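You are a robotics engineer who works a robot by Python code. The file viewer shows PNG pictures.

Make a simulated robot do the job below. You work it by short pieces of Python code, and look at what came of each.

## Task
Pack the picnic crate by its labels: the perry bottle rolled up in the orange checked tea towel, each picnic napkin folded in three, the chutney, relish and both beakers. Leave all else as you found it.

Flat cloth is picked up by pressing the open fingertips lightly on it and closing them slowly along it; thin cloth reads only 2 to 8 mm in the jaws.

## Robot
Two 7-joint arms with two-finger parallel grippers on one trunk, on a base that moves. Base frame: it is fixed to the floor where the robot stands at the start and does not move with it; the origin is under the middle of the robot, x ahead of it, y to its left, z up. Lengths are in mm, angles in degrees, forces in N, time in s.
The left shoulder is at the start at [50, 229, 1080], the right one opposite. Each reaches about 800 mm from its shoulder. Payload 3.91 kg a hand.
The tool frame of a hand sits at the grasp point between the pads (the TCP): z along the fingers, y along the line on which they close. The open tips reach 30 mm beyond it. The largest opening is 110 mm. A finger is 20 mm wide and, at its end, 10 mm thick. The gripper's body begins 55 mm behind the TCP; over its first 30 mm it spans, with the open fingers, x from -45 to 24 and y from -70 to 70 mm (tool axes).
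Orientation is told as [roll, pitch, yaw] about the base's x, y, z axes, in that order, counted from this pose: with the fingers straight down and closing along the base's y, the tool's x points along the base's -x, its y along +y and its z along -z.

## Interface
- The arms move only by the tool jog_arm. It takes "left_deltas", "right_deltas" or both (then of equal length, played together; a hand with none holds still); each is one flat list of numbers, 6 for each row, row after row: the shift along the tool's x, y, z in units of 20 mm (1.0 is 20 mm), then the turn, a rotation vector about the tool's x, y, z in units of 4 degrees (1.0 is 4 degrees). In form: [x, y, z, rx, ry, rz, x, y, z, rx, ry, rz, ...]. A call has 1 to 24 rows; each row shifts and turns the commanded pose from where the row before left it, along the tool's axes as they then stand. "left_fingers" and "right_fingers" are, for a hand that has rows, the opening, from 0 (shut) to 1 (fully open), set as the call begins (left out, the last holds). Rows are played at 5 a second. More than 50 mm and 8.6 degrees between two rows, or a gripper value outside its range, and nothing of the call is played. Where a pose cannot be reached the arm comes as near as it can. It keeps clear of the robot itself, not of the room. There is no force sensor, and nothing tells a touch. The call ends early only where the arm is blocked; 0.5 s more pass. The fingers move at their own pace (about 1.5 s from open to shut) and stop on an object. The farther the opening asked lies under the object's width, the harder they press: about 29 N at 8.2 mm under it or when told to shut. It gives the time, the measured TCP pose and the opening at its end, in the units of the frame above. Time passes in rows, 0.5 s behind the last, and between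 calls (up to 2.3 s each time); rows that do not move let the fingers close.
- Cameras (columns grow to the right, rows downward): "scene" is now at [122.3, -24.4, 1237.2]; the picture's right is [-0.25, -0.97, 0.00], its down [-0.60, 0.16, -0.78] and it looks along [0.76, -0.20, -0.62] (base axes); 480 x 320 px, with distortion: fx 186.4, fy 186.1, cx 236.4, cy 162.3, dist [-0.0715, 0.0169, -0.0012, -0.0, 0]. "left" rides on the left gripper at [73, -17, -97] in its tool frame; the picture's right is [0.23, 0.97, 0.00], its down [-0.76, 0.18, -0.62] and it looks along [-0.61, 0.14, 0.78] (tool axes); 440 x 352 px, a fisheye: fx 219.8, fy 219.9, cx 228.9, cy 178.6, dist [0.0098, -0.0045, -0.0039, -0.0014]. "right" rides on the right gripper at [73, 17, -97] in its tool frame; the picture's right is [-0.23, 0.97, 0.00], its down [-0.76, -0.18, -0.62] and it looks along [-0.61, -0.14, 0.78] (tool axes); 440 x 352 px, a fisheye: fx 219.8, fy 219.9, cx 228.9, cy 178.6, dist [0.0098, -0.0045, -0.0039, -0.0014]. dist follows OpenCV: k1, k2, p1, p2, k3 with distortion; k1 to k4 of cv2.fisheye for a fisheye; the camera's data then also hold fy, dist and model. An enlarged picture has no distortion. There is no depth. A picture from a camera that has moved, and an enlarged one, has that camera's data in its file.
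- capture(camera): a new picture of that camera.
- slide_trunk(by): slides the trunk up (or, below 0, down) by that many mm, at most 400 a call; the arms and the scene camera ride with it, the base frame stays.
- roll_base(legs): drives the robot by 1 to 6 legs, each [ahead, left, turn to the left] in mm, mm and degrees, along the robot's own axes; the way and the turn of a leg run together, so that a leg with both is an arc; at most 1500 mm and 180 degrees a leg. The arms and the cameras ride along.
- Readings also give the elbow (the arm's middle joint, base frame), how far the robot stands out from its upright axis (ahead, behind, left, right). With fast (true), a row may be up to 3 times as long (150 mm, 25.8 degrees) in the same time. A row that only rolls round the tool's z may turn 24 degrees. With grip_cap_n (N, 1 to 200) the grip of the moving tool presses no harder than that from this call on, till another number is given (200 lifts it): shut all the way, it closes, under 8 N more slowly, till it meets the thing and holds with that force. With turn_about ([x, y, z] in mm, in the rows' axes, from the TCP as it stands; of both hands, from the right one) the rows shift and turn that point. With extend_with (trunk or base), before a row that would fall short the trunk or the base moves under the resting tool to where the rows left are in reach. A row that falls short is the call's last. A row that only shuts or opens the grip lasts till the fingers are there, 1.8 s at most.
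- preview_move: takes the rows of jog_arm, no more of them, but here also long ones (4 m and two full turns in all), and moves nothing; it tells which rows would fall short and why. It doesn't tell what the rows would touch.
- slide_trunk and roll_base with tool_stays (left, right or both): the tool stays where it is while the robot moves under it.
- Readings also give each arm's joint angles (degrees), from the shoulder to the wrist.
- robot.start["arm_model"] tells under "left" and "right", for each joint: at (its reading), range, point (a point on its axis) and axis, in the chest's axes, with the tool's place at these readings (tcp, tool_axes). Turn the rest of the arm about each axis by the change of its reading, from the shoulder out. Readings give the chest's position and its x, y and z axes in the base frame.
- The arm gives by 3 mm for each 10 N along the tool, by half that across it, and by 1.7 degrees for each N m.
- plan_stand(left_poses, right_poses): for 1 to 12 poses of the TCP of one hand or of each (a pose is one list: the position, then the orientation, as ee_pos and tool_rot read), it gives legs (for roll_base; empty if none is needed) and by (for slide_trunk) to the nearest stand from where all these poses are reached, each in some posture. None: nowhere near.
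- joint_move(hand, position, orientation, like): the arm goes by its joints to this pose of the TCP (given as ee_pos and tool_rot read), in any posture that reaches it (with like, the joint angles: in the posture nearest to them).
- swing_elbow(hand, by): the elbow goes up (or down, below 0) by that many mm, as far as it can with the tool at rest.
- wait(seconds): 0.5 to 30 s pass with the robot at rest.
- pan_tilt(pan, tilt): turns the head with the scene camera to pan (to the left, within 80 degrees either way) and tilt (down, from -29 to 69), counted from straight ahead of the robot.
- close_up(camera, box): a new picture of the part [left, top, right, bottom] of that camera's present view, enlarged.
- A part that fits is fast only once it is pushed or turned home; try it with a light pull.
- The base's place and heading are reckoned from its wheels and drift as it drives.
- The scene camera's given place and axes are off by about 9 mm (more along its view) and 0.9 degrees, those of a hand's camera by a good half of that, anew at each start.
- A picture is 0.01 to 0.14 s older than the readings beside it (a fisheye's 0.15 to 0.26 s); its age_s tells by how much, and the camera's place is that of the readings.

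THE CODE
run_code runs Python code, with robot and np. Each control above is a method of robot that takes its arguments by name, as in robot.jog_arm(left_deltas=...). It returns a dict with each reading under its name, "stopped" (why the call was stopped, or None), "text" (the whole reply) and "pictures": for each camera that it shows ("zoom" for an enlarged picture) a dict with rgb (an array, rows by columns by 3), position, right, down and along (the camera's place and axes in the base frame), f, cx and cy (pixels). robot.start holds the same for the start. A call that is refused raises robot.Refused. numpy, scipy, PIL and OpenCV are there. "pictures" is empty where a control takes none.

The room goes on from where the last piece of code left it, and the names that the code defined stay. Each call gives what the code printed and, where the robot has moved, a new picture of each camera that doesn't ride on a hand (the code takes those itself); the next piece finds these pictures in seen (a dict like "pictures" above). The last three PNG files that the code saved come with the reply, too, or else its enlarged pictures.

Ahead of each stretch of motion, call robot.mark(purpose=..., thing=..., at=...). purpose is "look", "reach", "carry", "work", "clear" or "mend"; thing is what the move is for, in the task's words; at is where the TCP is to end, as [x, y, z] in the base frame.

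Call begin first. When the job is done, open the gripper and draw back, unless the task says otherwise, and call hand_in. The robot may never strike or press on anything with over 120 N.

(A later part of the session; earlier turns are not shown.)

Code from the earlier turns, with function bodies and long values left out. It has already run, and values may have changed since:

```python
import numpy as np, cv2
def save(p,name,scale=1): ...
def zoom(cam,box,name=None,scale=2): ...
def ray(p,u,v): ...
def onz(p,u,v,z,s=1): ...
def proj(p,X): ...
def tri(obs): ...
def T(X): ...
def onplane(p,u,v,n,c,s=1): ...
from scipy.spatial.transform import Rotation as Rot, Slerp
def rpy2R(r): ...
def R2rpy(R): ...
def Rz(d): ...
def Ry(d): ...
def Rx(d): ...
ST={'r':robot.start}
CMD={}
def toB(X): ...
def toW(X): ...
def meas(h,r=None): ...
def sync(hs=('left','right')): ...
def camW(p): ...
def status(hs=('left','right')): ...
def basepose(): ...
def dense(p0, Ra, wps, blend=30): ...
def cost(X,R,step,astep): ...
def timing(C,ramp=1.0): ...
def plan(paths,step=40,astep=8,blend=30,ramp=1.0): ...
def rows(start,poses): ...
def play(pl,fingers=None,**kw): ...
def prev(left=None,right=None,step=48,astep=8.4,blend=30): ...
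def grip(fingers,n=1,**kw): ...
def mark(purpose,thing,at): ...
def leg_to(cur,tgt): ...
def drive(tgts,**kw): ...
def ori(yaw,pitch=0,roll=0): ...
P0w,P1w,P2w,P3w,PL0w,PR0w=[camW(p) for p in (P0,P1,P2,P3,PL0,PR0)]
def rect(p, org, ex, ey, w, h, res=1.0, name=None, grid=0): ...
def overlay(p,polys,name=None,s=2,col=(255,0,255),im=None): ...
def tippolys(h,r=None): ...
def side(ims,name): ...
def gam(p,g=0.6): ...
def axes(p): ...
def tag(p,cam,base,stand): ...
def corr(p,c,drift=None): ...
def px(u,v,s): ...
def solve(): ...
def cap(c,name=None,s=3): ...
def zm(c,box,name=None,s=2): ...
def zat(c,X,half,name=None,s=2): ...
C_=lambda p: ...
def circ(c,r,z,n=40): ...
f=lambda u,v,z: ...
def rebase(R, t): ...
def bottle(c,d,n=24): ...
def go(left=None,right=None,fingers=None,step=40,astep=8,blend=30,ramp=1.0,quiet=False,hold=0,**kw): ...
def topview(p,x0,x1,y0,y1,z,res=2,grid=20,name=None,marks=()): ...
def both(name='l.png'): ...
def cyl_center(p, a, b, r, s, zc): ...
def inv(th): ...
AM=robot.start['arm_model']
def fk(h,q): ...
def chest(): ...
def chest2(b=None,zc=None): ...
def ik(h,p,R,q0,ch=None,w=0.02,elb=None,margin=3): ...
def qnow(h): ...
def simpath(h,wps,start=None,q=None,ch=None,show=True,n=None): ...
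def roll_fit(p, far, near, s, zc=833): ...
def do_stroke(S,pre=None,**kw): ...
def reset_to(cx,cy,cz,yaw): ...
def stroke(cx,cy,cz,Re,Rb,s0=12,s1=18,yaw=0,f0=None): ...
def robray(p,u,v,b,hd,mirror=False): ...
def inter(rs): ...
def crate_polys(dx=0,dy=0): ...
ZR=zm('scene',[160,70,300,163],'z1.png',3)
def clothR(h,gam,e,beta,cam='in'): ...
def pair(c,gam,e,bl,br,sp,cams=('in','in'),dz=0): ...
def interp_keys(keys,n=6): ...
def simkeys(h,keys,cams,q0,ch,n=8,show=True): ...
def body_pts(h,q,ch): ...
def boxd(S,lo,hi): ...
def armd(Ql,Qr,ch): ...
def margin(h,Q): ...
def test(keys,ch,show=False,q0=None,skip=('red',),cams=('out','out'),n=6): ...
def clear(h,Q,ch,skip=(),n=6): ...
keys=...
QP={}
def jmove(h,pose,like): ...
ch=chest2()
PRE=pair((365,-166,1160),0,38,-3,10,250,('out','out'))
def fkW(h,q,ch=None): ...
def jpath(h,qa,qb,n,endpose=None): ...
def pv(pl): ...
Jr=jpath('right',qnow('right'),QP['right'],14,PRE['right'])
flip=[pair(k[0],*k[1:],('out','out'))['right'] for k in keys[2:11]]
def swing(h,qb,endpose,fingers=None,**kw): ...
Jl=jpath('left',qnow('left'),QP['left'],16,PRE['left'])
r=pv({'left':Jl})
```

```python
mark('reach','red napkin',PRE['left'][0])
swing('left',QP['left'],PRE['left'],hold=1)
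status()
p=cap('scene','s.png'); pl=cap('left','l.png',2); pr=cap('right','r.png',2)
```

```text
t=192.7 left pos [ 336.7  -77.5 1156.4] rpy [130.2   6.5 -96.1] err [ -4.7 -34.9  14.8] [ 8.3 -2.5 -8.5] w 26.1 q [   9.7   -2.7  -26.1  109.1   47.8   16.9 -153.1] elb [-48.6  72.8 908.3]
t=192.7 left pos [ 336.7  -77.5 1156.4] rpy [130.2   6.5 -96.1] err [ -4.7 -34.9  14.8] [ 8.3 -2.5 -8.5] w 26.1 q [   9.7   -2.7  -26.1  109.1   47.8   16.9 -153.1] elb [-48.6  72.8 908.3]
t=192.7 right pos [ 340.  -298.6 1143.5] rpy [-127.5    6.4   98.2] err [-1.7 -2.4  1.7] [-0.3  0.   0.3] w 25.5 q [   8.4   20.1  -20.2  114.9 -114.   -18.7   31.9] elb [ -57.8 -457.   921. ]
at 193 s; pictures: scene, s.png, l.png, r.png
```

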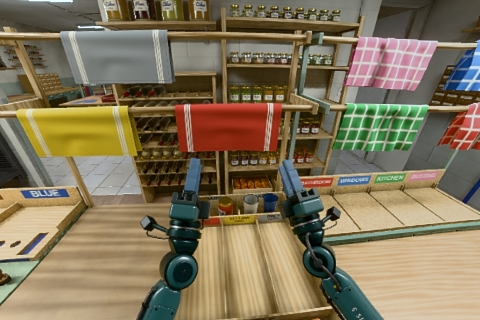

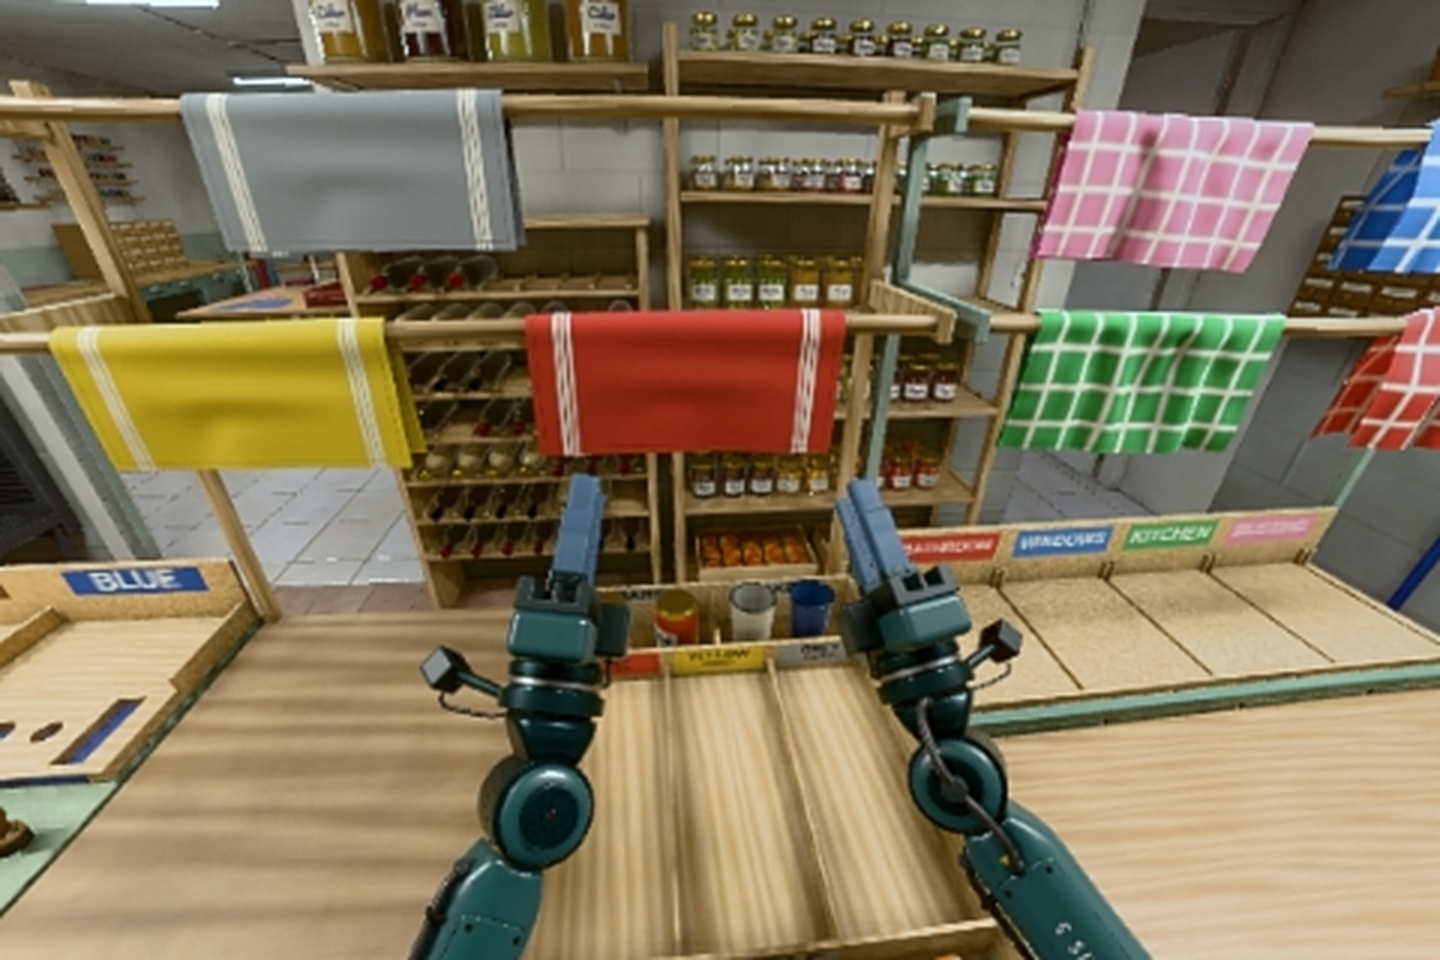

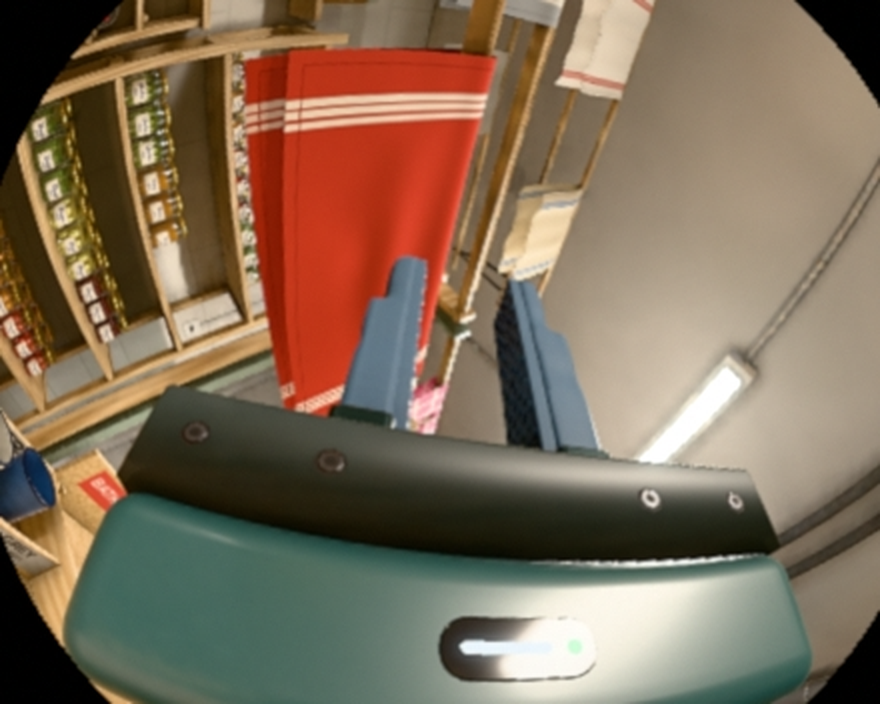

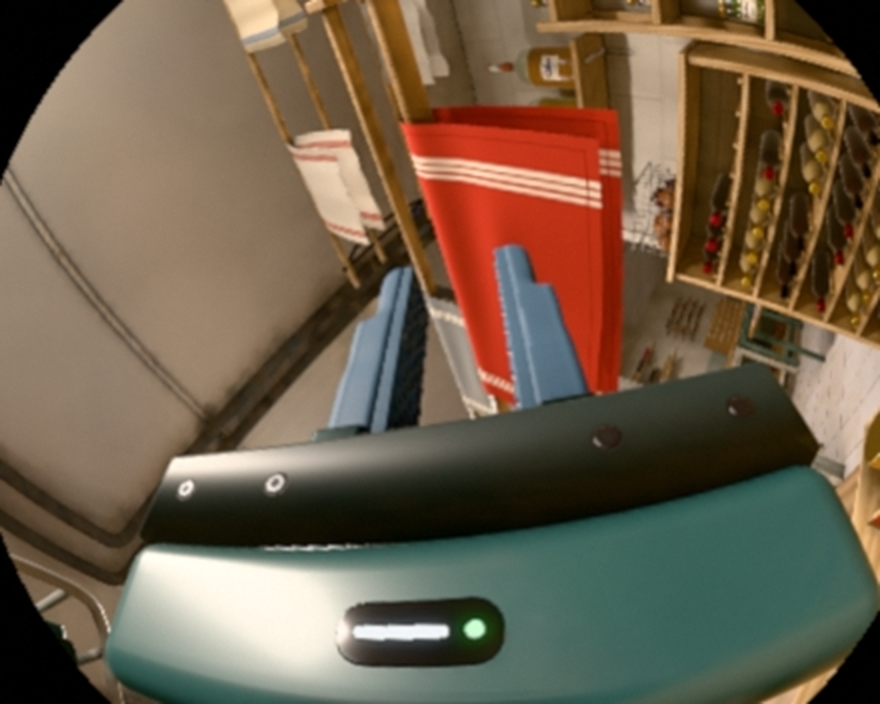

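```python
print(ST['r']['text'])
pl=cap('left'); 
def tcp_from_cam(h):
    raw=cap(h)['raw']; B=axes(raw); s=1 if h=='left' else -1
    P0_=PL0w if h=='left' else PR0w
    return raw['position'],B
print(pl['raw']['position'], meas('left')[0]+meas('left')[1]@[73,-17,-97], CMD['left'][0]+CMD['left'][1]@[73,-17,-97])
```

```text
time: 192.7
left_ee_pos: [904.6, 263.3, 1156.4]
left_tool_rot: [130.2, 6.5, 68.4]
left_gripper_width: 26.1
left_joint angles: [9.7, -2.7, -26.1, 109.1, 47.8, 16.9, -153.1]
left_elbow: [1235.7, 15.5, 908.3]
left hand out of reach, approached as far as the arm can: row 11 (row 11: the arm would meet the robot's body; short by 25.0 mm and 8.0 degrees)
right_ee_pos: [960.5, 477.3, 1143.5]
right_tool_rot: [-127.5, 6.4, -97.3]
right_gripper_width: 25.5
right_joint angles: [8.4, 20.1, -20.2, 114.9, -114.0, -18.7, 31.9]
right_elbow: [1386.1, 523.6, 921.0]
left joints allow a turn about the tool's z of: [0.0, -340.0]
trunk travel left (down, up): [-429.0, 74.0]
robot x, y, heading: [1406.1, 179.1, 164.6]
stands out: [548.0, 295.0, 295.0, 393.0]
chest position: [1405.2, 179.9, 1210.0]
chest axes: [[-0.9632, 0.2686, -0.0001], [-0.2686, -0.9632, 0.0], [-0.0001, 0.0, 1.0]]
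head pan, tilt: [-5.0, 28.0]
[ 282.4    8.3 1088.8] [ 282.5    9.9 1089.6] [ 272.5   25.3 1066.2]
at 193 s; pictures: none, as the robot has not moved
```

```python
def play(pl,fingers=None,**kw):
    n=len(next(iter(pl.values()))); k=int(np.ceil(n/24)); cuts=np.linspace(0,n,k+1).round().astype(int)
    for i,j in zip(cuts[:-1],cuts[1:]):
        a=dict(kw)
        for h in pl:
            a[h+'_deltas']=rows(CMD[h],pl[h][i:j])
            if fingers and h in fingers and i==0: a[h+'_fingers']=float(np.clip(fingers[h]/110,0,1))
        r=robot.jog_arm(**a); ST['r']=r
        for h in pl: CMD[h]=pl[h][j-1]
        short=[l for l in r['text'].split('\n') if 'out of reach' in l or 'short' in l]
        if r['stopped'] or short:
            print('STOPPED:',r['stopped'],short); status(tuple(pl)); sync(tuple(pl)); raise RuntimeError('stopped')
    return r
sync(('left',))
def jac(h,q):
    m=AM[h]; R=np.eye(3); t=np.zeros(3); ax=[];pts=[]
    for i in range(7):
        p=np.array(m['point'][i]); pts.append(R@p+t); ax.append(R@np.array(m['axis'][i]))
        Ri=Rot.from_rotvec(np.array(m['axis'][i])*np.radians(q[i]-m['at'][i])).as_matrix(); t=R@(p-Ri@p)+t; R=R@Ri
    tcp=R@np.array(m['tcp'])+t; ax=np.array(ax); pts=np.array(pts)
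    return np.vstack([np.cross(ax,tcp-pts).T,ax.T*200]),tcp,R@np.array(m['tool_axes']).T
def emul(h,q,poses,ch,W=np.ones(7),lam=2.0):
    c,C=ch; rg=np.array(AM[h]['range']); lo,hi=rg[:,0]+1.5,rg[:,1]-1.5; q=np.array(q,float); Q=[];E=[]
    for p,R in poses:
        pl=C.T@(p-c); Rl=C.T@R
        for it in range(12):
            J,a,B=jac(h,q); e=np.r_[pl-a,200*Rot.from_matrix(Rl@B.T).as_rotvec()]
            if np.linalg.norm(e)<0.05: break
            free=np.ones(7,bool)
            for _ in range(3):
                Wi=np.where(free,1/W,0); dq=np.degrees(Wi*(J.T@np.linalg.solve((J*Wi)@J.T+lam**2*np.eye(6),e))); bad=((q<=lo)&(dq<0))|((q>=hi)&(dq>0))
                if not bad.any(): break
                free&=~bad
            s=min(1,8/max(np.abs(dq).max(),1e-9)); q=np.clip(q+dq*s,lo,hi)
        Q.append(q.copy()); E.append(np.linalg.norm(e))
    return np.array(Q),np.array(E)
qr0=np.array([93.,50.6,-89.9,110.6,-87.5,91.8,-39.7]); ql0=np.array([110.5,36.3,-118.1,118.9,-120.2,65.9,2.4]); ch=chest2()
for W in (np.ones(7),np.array([2,2,1,1,1,1,1.]),np.array([4,4,2,2,1,1,1.]),np.array([1,1,1,1,2,2,2.])):
    Q,E=emul('right',qr0,[fkW('right',q) for q in np.linspace(qr0,QP['right'],30)],ch,W); Q2,E2=emul('left',ql0,[fkW('left',q) for q in np.linspace(ql0,QP['left'],30)],ch,W)
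    print(W,Q[-1].round(),Q2[-1].round())
print(qnow('right'),qnow('left'))
```

```text
[1. 1. 1. 1. 1. 1. 1.] [   8.   19.  -20.  114. -116.  -19.   33.] [   2.  -21.  -13.  108.    3.   17. -118.]
[2. 2. 1. 1. 1. 1. 1.] [   8.   17.  -18.  114. -120.  -17.   36.] [   2.  -21.  -13.  108.    3.   17. -118.]
[4. 4. 2. 2. 1. 1. 1.] [ 62.  51. -92. 114. -74. -73.  27.] [  71.   29. -104.  108.  -61.  -98.   16.]
[1. 1. 1. 1. 2. 2. 2.] [  12.   26.  -26.  114. -104.  -26.   26.] [   2.  -21.  -13.  108.    3.   17. -118.]
[   8.4   20.1  -20.2  114.9 -114.   -18.7   31.9] [   9.7   -2.7  -26.1  109.1   47.8   16.9 -153.1]
at 193 s; pictures: none, as the robot has not moved
```

```python
def swivel(h,q,pose,ch,zt):
    # follow the self-motion until the elbow is at height zt
    q=np.array(q,float)
    for i in range(200):
        z=fk(h,q)[2][3][2]+ch[0][2]
        if abs(z-zt)<4: break
        J,_,_=jac(h,q); n=np.linalg.svd(J)[2][-1]; dz=fk(h,q+n)[2][3][2]+ch[0][2]-z
        q2=emul(h,q+n*np.sign(dz)*np.sign(zt-z)*2,[pose],ch)[0][0]
        q=q2
    return q
def torso(h,q):
    _,_,pts=fk(h,q); S=[pts[1]*(1-t)+pts[3]*t for t in (.5,.75,1)]+[pts[3]*(1-t)+pts[5]*t for t in (.3,.6,1)]
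    S=np.array(S); d=np.linalg.norm(np.maximum(np.maximum(np.array([-150,-145,-500])-S,S-np.array([125,145,80])),0),axis=1)-58; return d.min()
print('torso now',torso('left',qnow('left')),torso('right',qnow('right')))
def keyposes(keys,cams=('out','out'),n=6):
    K=interp_keys(keys,n); P=[pair(k[:3],*k[3:8],cams) for k in K]; return {h:[p[h] for p in P] for h in ('left','right')}
def test2(keys,ch,q0,start,show=False,skip=('red',),n=6,cams=('out','out'),hs=('left','right')):
    KP=keyposes(keys,cams,n); QQ={}
    for h in hs:
        X,R=dense(*start[h],[KP[h][0]]); lead=[(X[i],R[i].as_matrix()) for i in range(20,201,20)]
        Q,E=emul(h,q0[h],lead+KP[h][1:],ch); Q=Q[9:];E=E[9:]; QQ[h]=Q
        print(h,'err %.0f jump %.0f torso %.0f'%(E.max(),np.abs(np.diff(Q,axis=0)).max(),min(torso(h,q) for q in Q)),'margin',margin(h,Q).round(),clear(h,Q,ch,skip,n))
        if show:
            for i in range(0,len(Q),n): print('    ',i//n,Q[i].round(),(ch[1]@fk(h,Q[i])[2][3]+ch[0]).round())
    if len(hs)==2: print('  arms',armd(QQ['left'],QQ['right'],ch))
    return QQ
head=[((456,-166,1135),0,60,-3,10,240),((456,-166,1172),0,60,-3,10,240),((380,-160,1180),0,45,0,12,236)]
tail=[((310,-30,1125),-90,-90,-36,14,236),((328,-26,1100),-90,-90,-36,14,240),((328,-26,1064),-90,-90,-32,14,240),((328,-114,975),-90,-90,-24,14,240),((328,-26,885),-90,-90,-20,14,240),((328,-95,820),-90,-90,-20,14,240)]
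midB=[((275,-135,1170),0,32,10,15,232),((365,-125,1155),0,0,12,18,232),((365,-125,1145),0,-35,10,18,232),((320,-110,1135),-15,-68,0,16,232),((305,-60,1130),-55,-85,-20,14,232)]
midA=[((275,-120,1170),-10,32,20,18,232),((365,-130,1155),-20,0,28,25,232),((365,-130,1145),-22,-35,22,25,232),((320,-110,1135),-30,-68,0,18,232),((305,-60,1130),-60,-85,-20,14,232)]
st={h:meas(h) for h in ('left','right')}
for zl in (908,980,1080):
    q0={h:swivel(h,qnow(h),st[h],ch,zl+(12 if h=='right' else 0)) for h in st}; print('ELBOW',zl,q0)
    for nm,mid in (('B',midB),('A',midA)):
        print(' ',nm); test2(head+mid+tail,ch,q0,st)
```

```text
torso now 2.5956277677630624 76.0054837813272
ELBOW 908 {'left': array([   9.7,   -2.7,  -26.1,  109.1,   47.8,   16.9, -153.1]), 'right': array([   8.4,   20.1,  -20.2,  114.9, -114. ,  -18.7,   31.9])}
  B
left err 79 jump 19 torso -58 margin [ 53.   2. 112.   8. 108.   2.   2.] {'rail': (14, 9.0, 13), 'wallL': (15, 12.0, 10), 'roll': (12, 4.3, 0), 'floor': (7, 13.0, 10)}
right err 228 jump 35 torso -58 margin [ 54.   2. 103.   7.   2.   2.   2.] {'wallL': (38, 12.0, 10), 'wallR': (30, 2.3, 1), 'divB': (0, 13.0, 27), 'roll': (-11, 13.0, 13), 'floor': (-5, 13.0, 10)}
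  arms 16
  A
left err 0 jump 13 torso 19 margin [67. 22. 73. 14. 92.  2. 23.] {'rail': (14, 9.0, 13), 'wallL': (15, 12.0, 10), 'roll': (30, 2.0, 1), 'floor': (7, 13.0, 10)}
right err 228 jump 72 torso -58 margin [ 47.   2. 101.   4.   2.   2.   2.] {'wallL': (38, 12.0, 10), 'wallR': (27, 2.2, 1), 'divB': (0, 13.0, 27), 'roll': (-11, 13.0, 13), 'floor': (-5, 13.0, 10)}
  arms 98
ELBOW 980 {'left': array([  17.5,    9.8,  -37.7,  108.7,   74.3,   30.4, -170.5]), 'right': array([ 22.4,  40.5, -43.2, 115.1, -90.4, -42.5,  22.1])}
  B
left err 79 jump 21 torso -58 margin [ 53.   2. 100.   8.  88.   2.   2.] {'rail': (14, 9.0, 13), 'wallL': (15, 12.0, 10), 'roll': (12, 4.3, 0), 'floor': (7, 13.0, 10)}
right err 0 jump 13 torso 39 margin [77. 17. 49.  7. 39.  2. 74.] {'wallL': (16, 12.0, 10), 'divB': (8, 13.0, 11), 'roll': (7, 13.0, 12), 'floor': (7, 13.0, 10)}
  arms -52
  A
left err 0 jump 22 torso 34 margin [27. 17.  2. 14.  2. 43.  2.] {'rail': (14, 9.0, 13), 'wallL': (15, 12.0, 10), 'floor': (7, 13.0, 10)}
right err 0 jump 30 torso 39 margin [74. 17. 49.  3. 39.  2. 74.] {'wallL': (16, 12.0, 10), 'wallR': (27, 4.3, 0), 'divB': (8, 13.0, 11), 'roll': (7, 13.0, 12), 'floor': (7, 13.0, 10)}
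  arms 6
ELBOW 1080 {'left': array([  17.5,    9.8,  -37.7,  108.7,   74.3,   30.4, -170.5]), 'right': array([ 54.1,  51.9, -83.2, 115.1, -76.9, -67.5,  25.5])}
  B
left err 79 jump 21 torso -58 margin [ 53.   2. 100.   8.  88.   2.   2.] {'rail': (14, 9.0, 13), 'wallL': (15, 12.0, 10), 'roll': (12, 4.3, 0), 'floor': (7, 13.0, 10)}
right err 0 jump 11 torso 42 margin [69. 19. 41.  7. 63. 10. 71.] {'wallL': (16, 12.0, 10), 'divB': (8, 13.0, 11), 'roll': (7, 13.0, 12), 'floor': (7, 13.0, 10)}
  arms -52
  A
left err 0 jump 22 torso 34 margin [27. 17.  2. 14.  2. 43.  2.] {'rail': (14, 9.0, 13), 'wallL': (15, 12.0, 10), 'floor': (7, 13.0, 10)}
right err 0 jump 10 torso 39 margin [77. 17. 49.  3. 63.  2. 74.] {'wallL': (16, 12.0, 10), 'divB': (8, 13.0, 11), 'roll': (7, 13.0, 12), 'floor': (7, 13.0, 10)}
  arms 6
at 193 s; pictures: none, as the robot has not moved
```

```python
def ride(h,q,pose,b0,b1,z0,z1):
    for t in np.linspace(0,1,11)[1:]:
        q=emul(h,q,[pose],chest2(tuple(np.array(b0)*(1-t)+np.array(b1)*t),z0*(1-t)+z1*t))[0][0]
    return q
b1=(-232,-172,0)
head=[((456,-166,1135),0,57,-3,10,240),((456,-166,1172),0,57,-3,10,240),((380,-160,1180),0,45,3,12,236)]
tail=[((310,-30,1125),-90,-90,-36,14,236),((328,-26,1100),-90,-90,-36,14,240),((328,-26,1064),-90,-90,-34,14,240),((328,-114,975),-90,-90,-28,14,240),((328,-26,885),-90,-90,-26,14,240),((328,-95,820),-90,-90,-26,14,240)]
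mids={'A1':[((275,-140,1170),-8,32,18,16,232),((350,-140,1155),-16,0,26,22,232),((350,-140,1145),-20,-35,20,22,232),((310,-120,1135),-30,-68,0,18,232),((305,-65,1130),-60,-85,-20,14,232)],
'A2':[((275,-130,1170),-8,32,15,14,232),((340,-120,1155),-15,0,20,18,232),((340,-115,1145),-20,-35,15,18,232),((310,-100,1135),-32,-68,-3,16,232),((305,-60,1130),-60,-85,-20,14,232)]}
for zc in (1180,1210):
  ch1=chest2(b1,zc)
  for zr in (None,1090):
    q0={h:ride(h,qnow(h),st[h],basepose(),b1,1210,zc) for h in st}
    if zr: q0['right']=swivel('right',q0['right'],st['right'],ch1,zr)
    print(zc,zr,q0)
    for nm,mid in mids.items(): print(' ',nm); test2(head+mid+tail,ch1,q0,st)
```

```text
1180 None {'left': array([  21. ,    0.6,  -19.9,  101.7,   51.9,   12.9, -148.2]), 'right': array([  20.9,    9.6,  -20.9,  103.3, -113.2,  -13.5,   26.4])}
  A1
left err 0 jump 12 torso 34 margin [76. 24. 83. 22. 98.  2. 28.] {'rail': (14, 9.0, 13), 'wallL': (15, 12.0, 10), 'roll': (27, 2.0, 1), 'floor': (6, 13.0, 10)}
right err 226 jump 59 torso -58 margin [63.  2. 99. 15.  2.  2.  2.] {'wallR': (13, 2.3, 1), 'divB': (12, 13.0, 9), 'roll': (-17, 13.0, 13), 'floor': (-9, 13.0, 10)}
  arms 63
  A2
left err 0 jump 12 torso 34 margin [75. 24. 84. 21. 99.  2. 28.] {'rail': (14, 9.0, 13), 'wallL': (15, 12.0, 10), 'roll': (27, 2.0, 1), 'floor': (6, 13.0, 10)}
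right err 226 jump 71 torso -58 margin [63.  2. 94. 16.  2.  2.  2.] {'wallR': (13, 2.2, 1), 'divB': (12, 13.0, 9), 'roll': (-17, 13.0, 13), 'floor': (-9, 13.0, 10)}
  arms 63
1180 1090 {'left': array([  21. ,    0.6,  -19.9,  101.7,   51.9,   12.9, -148.2]), 'right': array([ 68.6,  41. , -90.8, 103.3, -67.2, -67.6,  26. ])}
  A1
left err 0 jump 12 torso 34 margin [76. 24. 83. 22. 98.  2. 28.] {'rail': (14, 9.0, 13), 'wallL': (15, 12.0, 10), 'roll': (27, 2.0, 1), 'floor': (6, 13.0, 10)}
right err 0 jump 9 torso 22 margin [74.  8. 53. 14. 74.  2. 87.] {'wallL': (16, 12.0, 10), 'divB': (8, 13.0, 11), 'roll': (7, 13.0, 12), 'floor': (7, 13.0, 10)}
  arms -12
  A2
left err 0 jump 12 torso 34 margin [75. 24. 84. 21. 99.  2. 28.] {'rail': (14, 9.0, 13), 'wallL': (15, 12.0, 10), 'roll': (27, 2.0, 1), 'floor': (6, 13.0, 10)}
right err 0 jump 11 torso 22 margin [74.  8. 53. 16. 74.  2. 87.] {'wallL': (16, 12.0, 10), 'divB': (8, 13.0, 11), 'roll': (7, 13.0, 12), 'floor': (7, 13.0, 10)}
  arms -13
1210 None {'left': array([  20.2,    4.8,  -23.9,   98.7,   50.6,   19.8, -144. ]), 'right': array([  20.8,   14.3,  -26.2,  100.3, -116.8,  -21.2,   33.3])}
  A1
left err 0 jump 11 torso 31 margin [76. 22. 78. 25. 94.  7. 30.] {'rail': (14, 9.0, 13), 'wallL': (15, 12.0, 10), 'floor': (6, 13.0, 10)}
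right err 220 jump 63 torso -58 margin [60.  2. 99. 17.  2.  2.  2.] {'wallL': (38, 12.0, 10), 'wallR': (37, 2.3, 1), 'divB': (11, 13.0, 27), 'roll': (-15, 13.0, 13), 'floor': (-8, 13.0, 10)}
  arms 70
  A2
left err 0 jump 14 torso 31 margin [ 74.  22.  87.  24. 100.   2.  26.] {'rail': (14, 9.0, 13), 'wallL': (15, 12.0, 10), 'floor': (6, 13.0, 10)}
right err 220 jump 70 torso -58 margin [60.  2. 93. 16.  2.  2.  2.] {'wallL': (38, 12.0, 10), 'wallR': (35, 2.3, 1), 'divB': (11, 13.0, 27), 'roll': (-15, 13.0, 13), 'floor': (-8, 13.0, 10)}
  arms 70
1210 1090 {'left': array([  20.2,    4.8,  -23.9,   98.7,   50.6,   19.8, -144. ]), 'right': array([ 60.6,  39.7, -85.3, 100.3, -73.8, -65.5,  27.5])}
  A1
left err 0 jump 11 torso 31 margin [76. 22. 78. 25. 94.  7. 30.] {'rail': (14, 9.0, 13), 'wallL': (15, 12.0, 10), 'floor': (6, 13.0, 10)}
right err 0 jump 9 torso 19 margin [80.  8. 58. 16. 68.  2. 89.] {'wallL': (16, 12.0, 10), 'divB': (8, 13.0, 11), 'roll': (7, 13.0, 12), 'floor': (7, 13.0, 10)}
  arms -10
  A2
left err 0 jump 14 torso 31 margin [ 74.  22.  87.  24. 100.   2.  26.] {'rail': (14, 9.0, 13), 'wallL': (15, 12.0, 10), 'floor': (6, 13.0, 10)}
right err 0 jump 13 torso 19 margin [80.  8. 58. 18. 68.  2. 89.] {'wallL': (16, 12.0, 10), 'divB': (8, 13.0, 11), 'roll': (7, 13.0, 12), 'floor': (7, 13.0, 10)}
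  arms -14
at 193 s; pictures: none, as the robot has not moved
```

```python
def armd(Ql,Qr,ch,n=6,full=True):
    m=(1e9,)
    for i,(a,b) in enumerate(zip(Ql,Qr)):
        A=body_pts('left',a,ch);B=body_pts('right',b,ch); D=np.linalg.norm(A[:,None,:3]-B[None,:,:3],axis=2)-A[:,None,3]-B[None,:,3]
        if D.min()<m[0]: m=(int(D.min()),round(i/n,1),tuple(int(x) for x in np.unravel_index(D.argmin(),D.shape)))
    return m
for b1 in ((-169,-130,0),(-232,-150,0)):
    ch1=chest2(b1,1210); q0={h:ride(h,qnow(h),st[h],basepose(),b1,1210,1210) for h in st}; q0['right']=swivel('right',q0['right'],st['right'],ch1,1100)
    print(b1); test2(head+mids['A1']+tail,ch1,q0,st,show=True)
```

```text
(-169, -130, 0)
left err 0 jump 14 torso 22 margin [ 63.  23.  71.  13. 102.   2.  24.] {'rail': (14, 9.0, 13), 'wallL': (15, 12.0, 10), 'roll': (35, 0.0, 2), 'floor': (6, 13.0, 10)}
     0 [  35.   -0.  -34.   61.   39.   63. -126.] [ 72.  85. 965.]
     1 [  35.   -0.  -33.   67.   41.   57. -129.] [ 74.  88. 967.]
     2 [  15.    2.  -26.  103.   49.   28. -147.] [-21. 104. 915.]
     3 [  -3.   14.  -15.  131.   61.   -5. -144.] [-113.  171.  908.]
     4 [  22.    8.   -1.  119.   54.  -59. -114.] [ 16. 141. 934.]
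     5 [ 45.  11.  -8. 111.  46. -96. -85.] [ 110.  155. 1007.]
     6 [  73.   22.  -40.   95.   61. -113.  -68.] [ 165.  202. 1138.]
     7 [  84.   19.  -58.   83.   58. -113. -100.] [ 179.  186. 1192.]
     8 [  83.   25.  -63.   94.   52.  -96. -123.] [ 169.  213. 1182.]
     9 [  81.   25.  -64.   90.   50.  -92. -125.] [ 168.  211. 1171.]
     10 [  78.   25.  -66.   89.   49.  -90. -125.] [ 165.  212. 1156.]
     11 [  73.   10.  -71.   74.   45.  -85. -121.] [ 178.  133. 1126.]
     12 [  64.   22.  -73.   77.   44.  -75. -126.] [ 149.  196. 1086.]
     13 [  61.    9.  -76.   62.   39.  -68. -123.] [ 153.  126. 1062.]
right err 0 jump 9 torso 39 margin [77. 17. 49.  2. 67.  2. 74.] {'wallL': (16, 12.0, 10), 'divB': (8, 13.0, 11), 'roll': (7, 13.0, 12), 'floor': (7, 13.0, 10)}
     0 [ 59.  30. -88.  69. -97. -80.  52.] [ 121. -497. 1069.]
     1 [ 62.  33. -86.  75. -95. -76.  49.] [ 121. -510. 1084.]
     2 [ 59.  47. -85. 107. -83. -68.  30.] [  74. -573. 1094.]
     3 [ 50.  51. -88. 138. -70. -79.  -2.] [  41. -588. 1075.]
     4 [ 59.  46. -73. 141. -17. -84. -12.] [  81. -569. 1099.]
     5 [  67.   37.  -54.  136.   33. -102.  -11.] [ 121. -535. 1121.]
     6 [  81.   30.  -55.  125.   71. -113.   18.] [ 156. -499. 1177.]
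     7 [  90.   12.  -64.  112.   84. -113.   65.] [ 188. -404. 1218.]
     8 [  93.   -6.  -69.   96.   80. -113.   98.] [ 186. -307. 1232.]
     9 [  91.   -6.  -72.   95.   77. -110.   96.] [ 188. -310. 1219.]
     10 [  87.   -5.  -75.   96.   74. -107.   97.] [ 188. -314. 1199.]
     11 [  77.   13.  -83.  113.   66. -101.   96.] [ 180. -410. 1146.]
     12 [ 70.  -2. -92.  94.  56. -92.  96.] [ 171. -326. 1104.]
     13 [ 65.  10. -98. 101.  49. -85.  96.] [ 160. -392. 1078.]
  arms (18, 9.0, (3, 24))
(-232, -150, 0)
left err 0 jump 12 torso 25 margin [ 76.  19.  82.  25. 100.   4.  30.] {'rail': (14, 9.0, 13), 'wallL': (15, 12.0, 10), 'floor': (6, 13.0, 10)}
     0 [  50.   -4.  -35.   34.   40.   71. -115.] [  63.   46. 1022.]
     1 [  48.   -2.  -34.   44.   41.   64. -119.] [  60.   58. 1017.]
     2 [  26.    6.  -26.   90.   50.   32. -140.] [-32. 100. 939.]
     3 [  10.   23.  -18.  119.   63.    2. -136.] [-115.  194.  930.]
     4 [  32.   19.   -9.  104.   64.  -47. -116.] [-11. 178. 970.]
     5 [ 53.  21. -18.  95.  56. -82. -87.] [  63.  185. 1051.]
     6 [  74.   16.  -34.   78.   52. -111.  -82.] [ 112.  156. 1144.]
     7 [  84.   13.  -50.   64.   47. -108. -115.] [ 123.  133. 1191.]
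     8 [  80.   19.  -55.   77.   45.  -93. -137.] [ 114.  165. 1168.]
     9 [  78.   18.  -56.   72.   43.  -88. -139.] [ 114.  160. 1160.]
     10 [  75.   18.  -57.   71.   43.  -86. -139.] [ 111.  160. 1145.]
     11 [  73.    3.  -62.   54.   40.  -80. -137.] [ 117.   78. 1126.]
     12 [  64.   13.  -62.   56.   41.  -71. -142.] [  96.  133. 1083.]
     13 [  62.   -1.  -65.   36.   38.  -60. -141.] [  96.   54. 1074.]
right err 0 jump 9 torso 28 margin [80. 13. 57. 15. 68.  2. 88.] {'wallL': (16, 12.0, 10), 'divB': (8, 13.0, 11), 'roll': (7, 13.0, 12), 'floor': (7, 13.0, 10)}
     0 [ 64.  16. -90.  43. -96. -80.  64.] [  91. -443. 1076.]
     1 [ 67.  20. -89.  51. -94. -76.  60.] [  92. -465. 1092.]
     2 [ 64.  38. -87.  92. -82. -66.  36.] [  48. -555. 1098.]
     3 [ 56.  45. -87. 127. -64. -75.   2.] [  13. -584. 1081.]
     4 [ 65.  41. -75. 128. -14. -77. -10.] [  44. -567. 1110.]
     5 [ 72.  34. -60. 122.  32. -93. -13.] [  75. -539. 1138.]
     6 [  77.   22.  -52.  111.   60. -113.    6.] [ 106. -482. 1156.]
     7 [  87.    7.  -63.   97.   75. -114.   52.] [ 128. -400. 1205.]
     8 [  90.  -10.  -66.   81.   71. -113.   84.] [ 120. -305. 1219.]
     9 [  88.  -10.  -68.   78.   69. -110.   82.] [ 120. -305. 1208.]
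     10 [  84.   -9.  -71.   80.   66. -107.   83.] [ 120. -311. 1187.]
     11 [  74.    9.  -77.   98.   61. -101.   83.] [ 116. -406. 1128.]
     12 [ 67.  -7. -85.  78.  53. -91.  83.] [ 101. -322. 1094.]
     13 [ 62.   5. -89.  86.  48. -84.  82.] [  92. -387. 1063.]
  arms (-9, 9.0, (3, 24))
at 193 s; pictures: none, as the robot has not moved
```

```python
def pair(c,gam,e,bl,br,sp,cams=('out','out'),dz=0,de=(0,0)):
    out={}
    for h,s,b,cm,d in (('left',1,bl,cams[0],de[0]),('right',-1,br,cams[1],de[1])):
        R=clothR(h,gam,e+d,b,cm); tip=np.array(c,float)+Rz(gam)@[0,s*sp/2,0]+[0,0,s*dz/2]; out[h]=(tip-30*R[:,2],R)
    return out
def padkey(k): return tuple(k)+(0,)*(9-len(k))   # c,gam,e,bl,br,sp,del,der,dz
def keyposes(keys,cams=('out','out'),n=6):
    K=interp_keys([padkey(k) for k in keys],n); P=[pair(k[:3],*k[3:8],cams,k[10],(k[8],k[9])) for k in K]; return {h:[p[h] for p in P] for h in ('left','right')}
# with gam=-90, e<-90 points the fingers to +Y, so the hand leans to -Y
head=[((456,-166,1135),0,58,-3,10,240),((456,-166,1172),0,58,-3,10,240),((380,-150,1180),0,46,5,12,236)]
mid=[((280,-125,1170),-6,35,18,16,232),((385,-120,1155),-12,0,28,24,232),((385,-120,1145),-15,-35,24,24,232),((330,-110,1135),-28,-68,2,20,232),((310,-65,1130),-60,-85,-20,18,232,0,-8)]
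tail=[((310,-30,1125),-90,-90,-36,16,236,4,-16),((328,-26,1100),-90,-90,-36,16,240,4,-16),((328,-26,1064),-90,-90,-32,14,240,4,-14),((328,-114,975),-90,-90,-24,12,240,0,-8),((328,-26,885),-90,-90,-20,12,240,0,-8),((328,-95,820),-90,-100,-20,12,240)]
ch=chest2()
for zr in (1060,1120):
    q0={h:qnow(h) for h in st}; q0['right']=swivel('right',q0['right'],st['right'],ch,zr)
    test2(head+mid+tail,ch,q0,st,show=zr==1120)
```

```text
left err 0 jump 15 torso 22 margin [ 65.  22.  69.  14. 103.   2.  28.] {'rail': (14, 9.2, 13), 'wallL': (15, 12.0, 10), 'roll': (36, 0.0, 2), 'floor': (7, 13.0, 10), 'yel': (39, 6.7, 13)}
right err 0 jump 11 torso 44 margin [87. 22. 61.  8. 56.  2. 72.] {'wallL': (17, 12.0, 10), 'divB': (9, 13.0, 11), 'roll': (9, 13.0, 25), 'floor': (7, 13.0, 10)}
  arms (41, 8.8, (3, 23))
left err 0 jump 15 torso 22 margin [ 65.  22.  69.  14. 103.   2.  28.] {'rail': (14, 9.2, 13), 'wallL': (15, 12.0, 10), 'roll': (36, 0.0, 2), 'floor': (7, 13.0, 10), 'yel': (39, 6.7, 13)}
     0 [  36.   -1.  -35.   59.   39.   64. -125.] [ 75.  84. 968.]
     1 [  36.   -0.  -33.   66.   40.   58. -128.] [ 77.  87. 969.]
     2 [  16.    6.  -27.  103.   49.   29. -144.] [-18. 125. 918.]
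     3 [  -1.   22.  -17.  130.   60.    5. -140.] [-107.  209.  920.]
     4 [  25.   13.   -2.  114.   56.  -55. -114.] [ 28. 166. 945.]
     5 [ 46.  16.  -9. 105.  50. -90. -85.] [ 111.  180. 1018.]
     6 [  72.   21.  -37.   91.   59. -113.  -71.] [ 165.  199. 1134.]
     7 [  84.   18.  -56.   81.   56. -113. -101.] [ 179.  181. 1189.]
     8 [  80.   26.  -60.   94.   52.  -95. -123.] [ 165.  217. 1171.]
     9 [  78.   25.  -61.   91.   50.  -91. -125.] [ 164.  216. 1161.]
     10 [  76.   25.  -62.   88.   51.  -89. -126.] [ 162.  214. 1147.]
     11 [  73.    8.  -69.   69.   48.  -87. -125.] [ 179.  122. 1127.]
     12 [  65.   19.  -70.   70.   49.  -79. -132.] [ 154.  181. 1088.]
     13 [  64.   -1.  -78.   48.   40.  -76. -130.] [ 161.   75. 1078.]
right err 0 jump 10 torso 47 margin [83. 24. 51.  8. 71.  5. 70.] {'wallL': (17, 12.0, 10), 'divB': (9, 13.0, 11), 'roll': (9, 13.0, 25), 'floor': (7, 13.0, 10)}
     0 [ 63.  29. -95.  68. -93. -84.  52.] [ 130. -494. 1082.]
     1 [ 66.  32. -93.  74. -91. -81.  49.] [ 131. -508. 1099.]
     2 [ 65.  45. -93. 106. -80. -74.  30.] [  91. -566. 1111.]
     3 [ 58.  49. -96. 134. -72. -81.   2.] [  67. -579. 1093.]
     4 [ 71.  48. -83. 133. -12. -72.  -4.] [  94. -575. 1141.]
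     5 [ 82.  44. -71. 127.  40. -81.  -8.] [ 116. -561. 1184.]
     6 [  86.   33.  -61.  121.   72. -103.   14.] [ 150. -515. 1200.]
     7 [  85.   16.  -59.  115.   82. -109.   64.] [ 184. -428. 1192.]
     8 [  84.    1.  -63.  109.   73. -106.  102.] [ 191. -348. 1189.]
     9 [  82.    2.  -66.  107.   70. -103.   99.] [ 190. -353. 1175.]
     10 [  79.    3.  -69.  106.   68. -101.   98.] [ 187. -354. 1158.]
     11 [ 70.  18. -76. 117.  64. -98.  93.] [ 167. -435. 1114.]
     12 [ 64.   3. -86.  99.  52. -89.  93.] [ 161. -356. 1074.]
     13 [ 58.  17. -90. 105.  46. -79.  91.] [ 137. -431. 1048.]
  arms (41, 8.8, (3, 23))
at 193 s; pictures: none, as the robot has not moved
```

```python
pl0=cap('left'); pr0=cap('right')
print('L front',tri([(pl0,289,51,2),(ZR,197,708,3)]),'L back',tri([(pl0,246,60,2),(ZR,237,723,3)]))
print('R front',tri([(pr0,597,136,2),(ZR,1204,704,3)]))
mark('reach','red napkin',[440,-46,1105])
ST['r']=robot.swing_elbow(hand='right',by=190); print(ST['r']['text'].split('\n')[-12:]); sync(('right',))
def P(k,cams=('out','out')):
    k=padkey(k); return pair(k[0],*k[1:6],cams,k[8],(k[6],k[7]))
def gokeys(keys,blend=25,cams=('out','out'),**kw):
    Ps=[P(k,cams) for k in keys]
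    return go(left=[(*p['left'],blend) for p in Ps],right=[(*p['right'],blend) for p in Ps],**kw)
gokeys([((420,-166,1132),0,52,-3,10,240),((452,-166,1132),0,58,-3,10,240,0,0,4)],step=30,hold=1)
a,b=both(); zm('scene',[160,80,300,173],'z1.png',3);
```

```text
L front (array([ 468.5,  -24.5, 1155.3]), [1.4, 1.4]) L back (array([ 490. ,  -30.4, 1142.3]), [1.1, 1.1])
R front (array([ 463.9, -304.9, 1148.7]), [0.7, 0.7])
['left_elbow: [1235.7, 15.5, 908.3]', 'right_ee_pos: [961.0, 477.5, 1143.7]', 'right_tool_rot: [-127.5, 6.3, -97.4]', 'right_gripper_width: 25.5', 'right_joint angles: [62.1, 51.7, -92.7, 115.0, -74.2, -72.4, 26.6]', 'right_elbow: [1302.6, 687.1, 1110.5]', 'trunk travel left (down, up): [-429.0, 74.0]', 'robot x, y, heading: [1406.1, 179.1, 164.6]', 'stands out: [548.0, 295.0, 295.0, 520.0]', 'chest position: [1405.3, 180.0, 1209.6]', 'chest axes: [[-0.9632, 0.2687, 0.0], [-0.2687, -0.9632, 0.0001], [0.0, 0.0001, 1.0]]', 'head pan, tilt: [-5.0, 28.0]']
t=196.5 left pos [ 437.1  -50.1 1108.9] rpy [148.2  -2.7 -88.3] err [ 1.  -2.6  0.3] [-0.1 -0.2  0.1] w 26.1 q [  35.1   -1.1  -33.7   59.4   37.7   64.3 -124.8] elb [ 73.1  82.8 964.1]
t=196.5 right pos [ 437.3 -290.  1105. ] rpy [-147.7    8.4   95.5] err [1.  1.2 0.1] [ 0.1 -0.1  0.2] w 25.5 q [ 61.3  29.2 -92.2  67.8 -95.1 -83.4  52.3] elb [ 127.2 -494.9 1074.6]
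at 197 s; pictures: scene, l.png, z1.png
```

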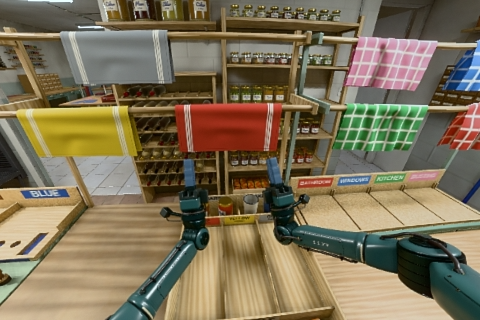

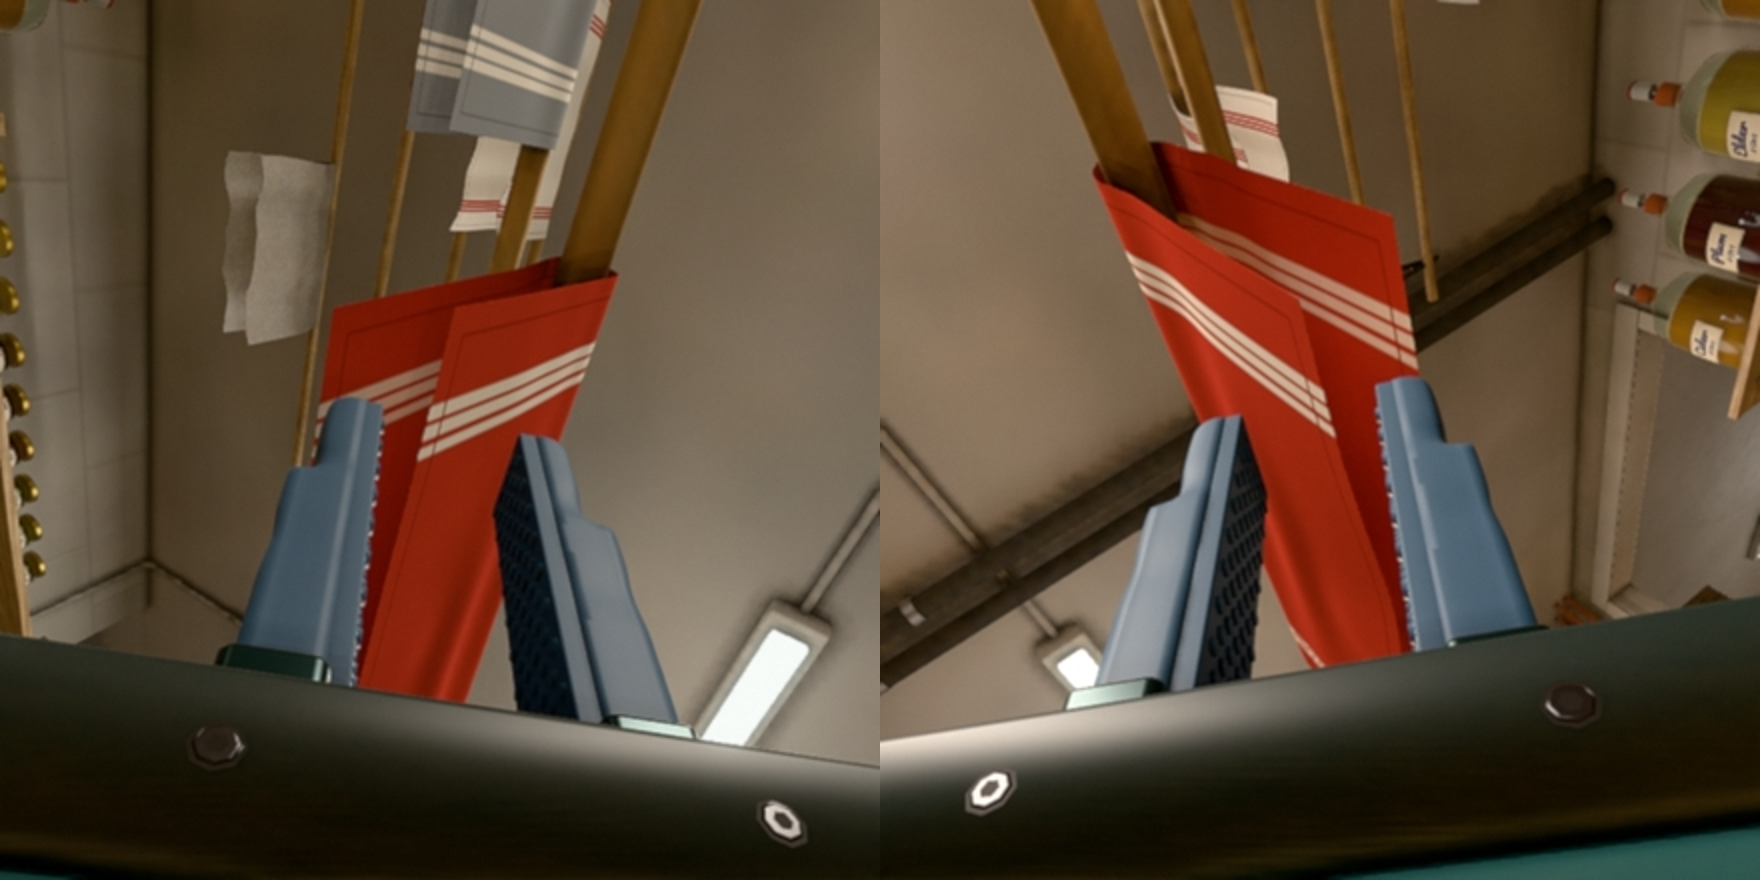

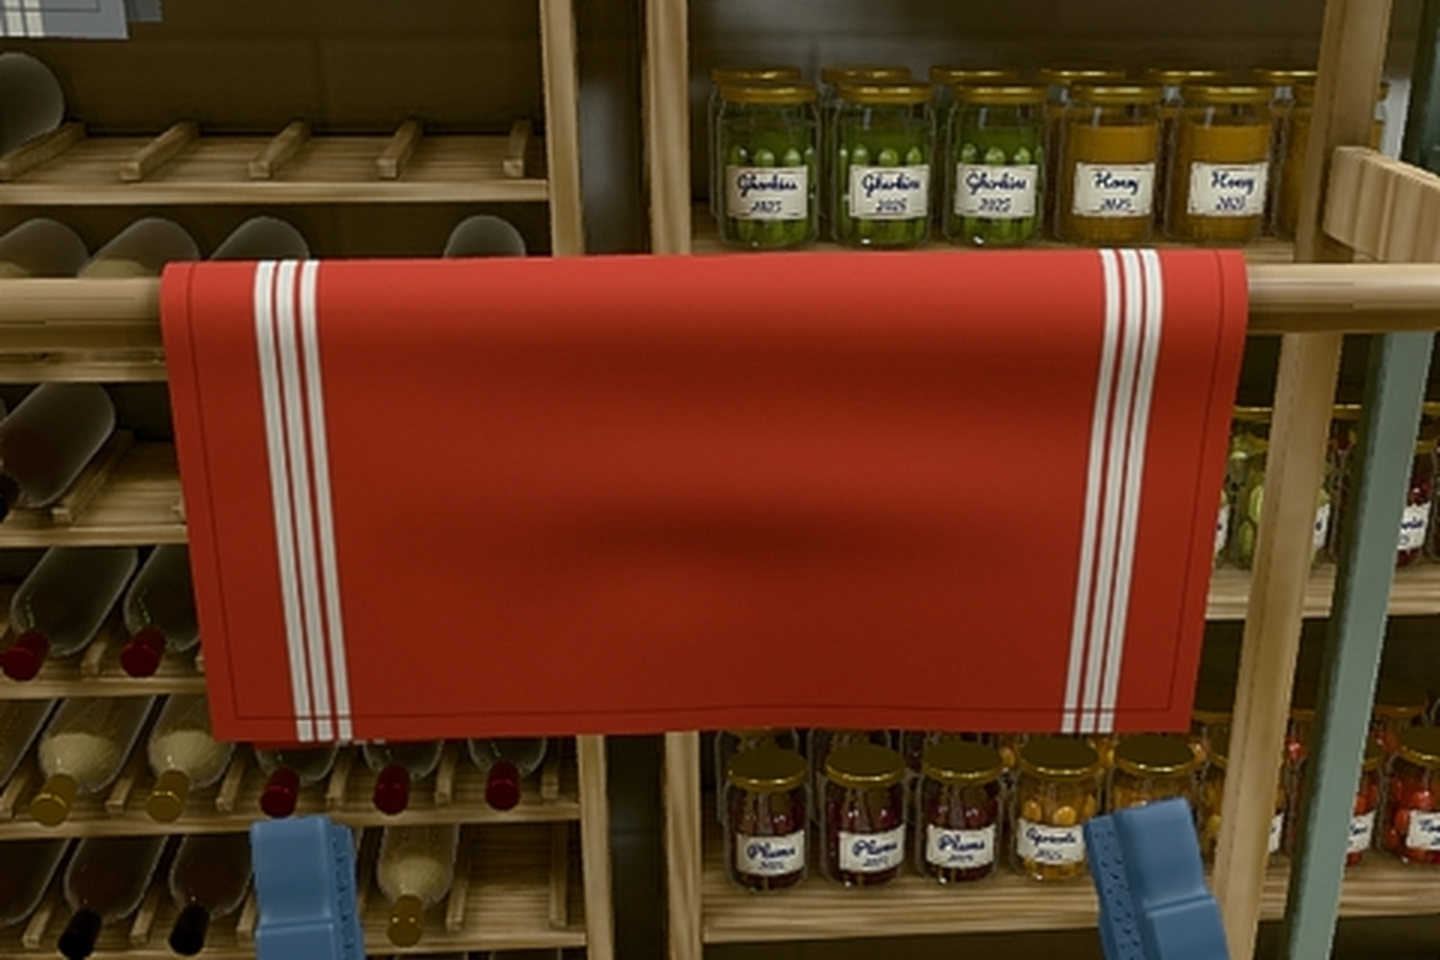

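```python
zs_=zm('scene',[160,80,300,173])
LF=tri([(a,455,308,2),(zs_,215,741,3)]); LB=tri([(a,333,308,2),(zs_,255,750,3)]); RF=tri([(b,1298-880,297,2),(zs_,1189,731,3)])
print('LF',LF,tri([(a,455,308,2),(pl0,289,51,2)]),'LB',LB,tri([(a,333,308,2),(pl0,246,60,2)]))
print('RF',RF,tri([(b,418,297,2),(pr0,597,136,2)]),'RB',tri([(b,512,214,2),(pr0,617,111,2)]))
print('stripe L',tri([(a,425,433,2),(zs_,322,740,3)]),'stripe R',tri([(b,451,413,2),(zs_,1088,732,3)]))
for h in ('left','right'):
    p_,R_=meas(h); print(h,[p_+R_@[0,y,30] for y in (-23,-13,13,23)])
```

```text
LF (array([ 467.8,  -24.6, 1155.1]), [1.3, 1.3]) (array([ 467.8,  -23.3, 1155.7]), [0.1, 0.1]) LB (array([ 490.2,  -30.6, 1141.7]), [1.2, 1.2]) (array([ 490.8,  -29.7, 1143. ]), [0.1, 0.1])
RF (array([ 467. , -305.2, 1147.2]), [1.2, 1.2]) (array([ 468.8, -302.1, 1150.1]), [0.1, 0.1]) RB (array([ 494.6, -307.7, 1148.7]), [1.0, 1.0])
stripe L (array([ 467.4,  -54.5, 1154.6]), [1.0, 1.0]) stripe R (array([ 467.6, -274.9, 1147.4]), [1.5, 1.5])
left [array([ 472.4,  -48.5, 1122.3]), array([ 463.9,  -48.5, 1127.5]), array([ 441.8,  -48.5, 1141.2]), array([ 433.3,  -48.5, 1146.5])]
right [array([ 433.4, -284.9, 1142.2]), array([ 441.9, -284.8, 1137. ]), array([ 464. , -284.7, 1123.2]), array([ 472.4, -284.7, 1117.9])]
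at 197 s; pictures: 311_zoom.png
```

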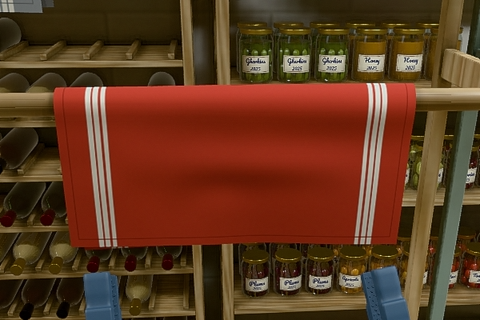

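```python
mark('reach','red napkin',[448,-42,1147])
gokeys([((463,-162.5,1138),0,58,-3,10,241,0,0,5),((463.5,-162.5,1170),0,58,-3,10,241,0,0,5)],blend=6,step=16,hold=1)
a,b=both();
```

```text
t=197.8 left pos [ 449.5  -44.1 1145.8] rpy [147.9  -2.8 -88.2] err [ 1.9 -0.5 -1.3] [-0.3  0.1  0.2] w 26.1 q [  37.7   -0.1  -33.1   63.3   40.8   59.  -127.5] elb [ 84.2  86.5 975.8]
t=197.8 right pos [ 448.3 -286.1 1141.1] rpy [-147.5    8.1   95.4] err [ 0.4  2.1 -1.3] [0.4 0.1 0. ] w 25.5 q [ 65.3  30.1 -91.9  70.6 -92.2 -79.7  50.7] elb [ 132.2 -497.4 1091.8]
at 198 s; pictures: scene, l.png
```

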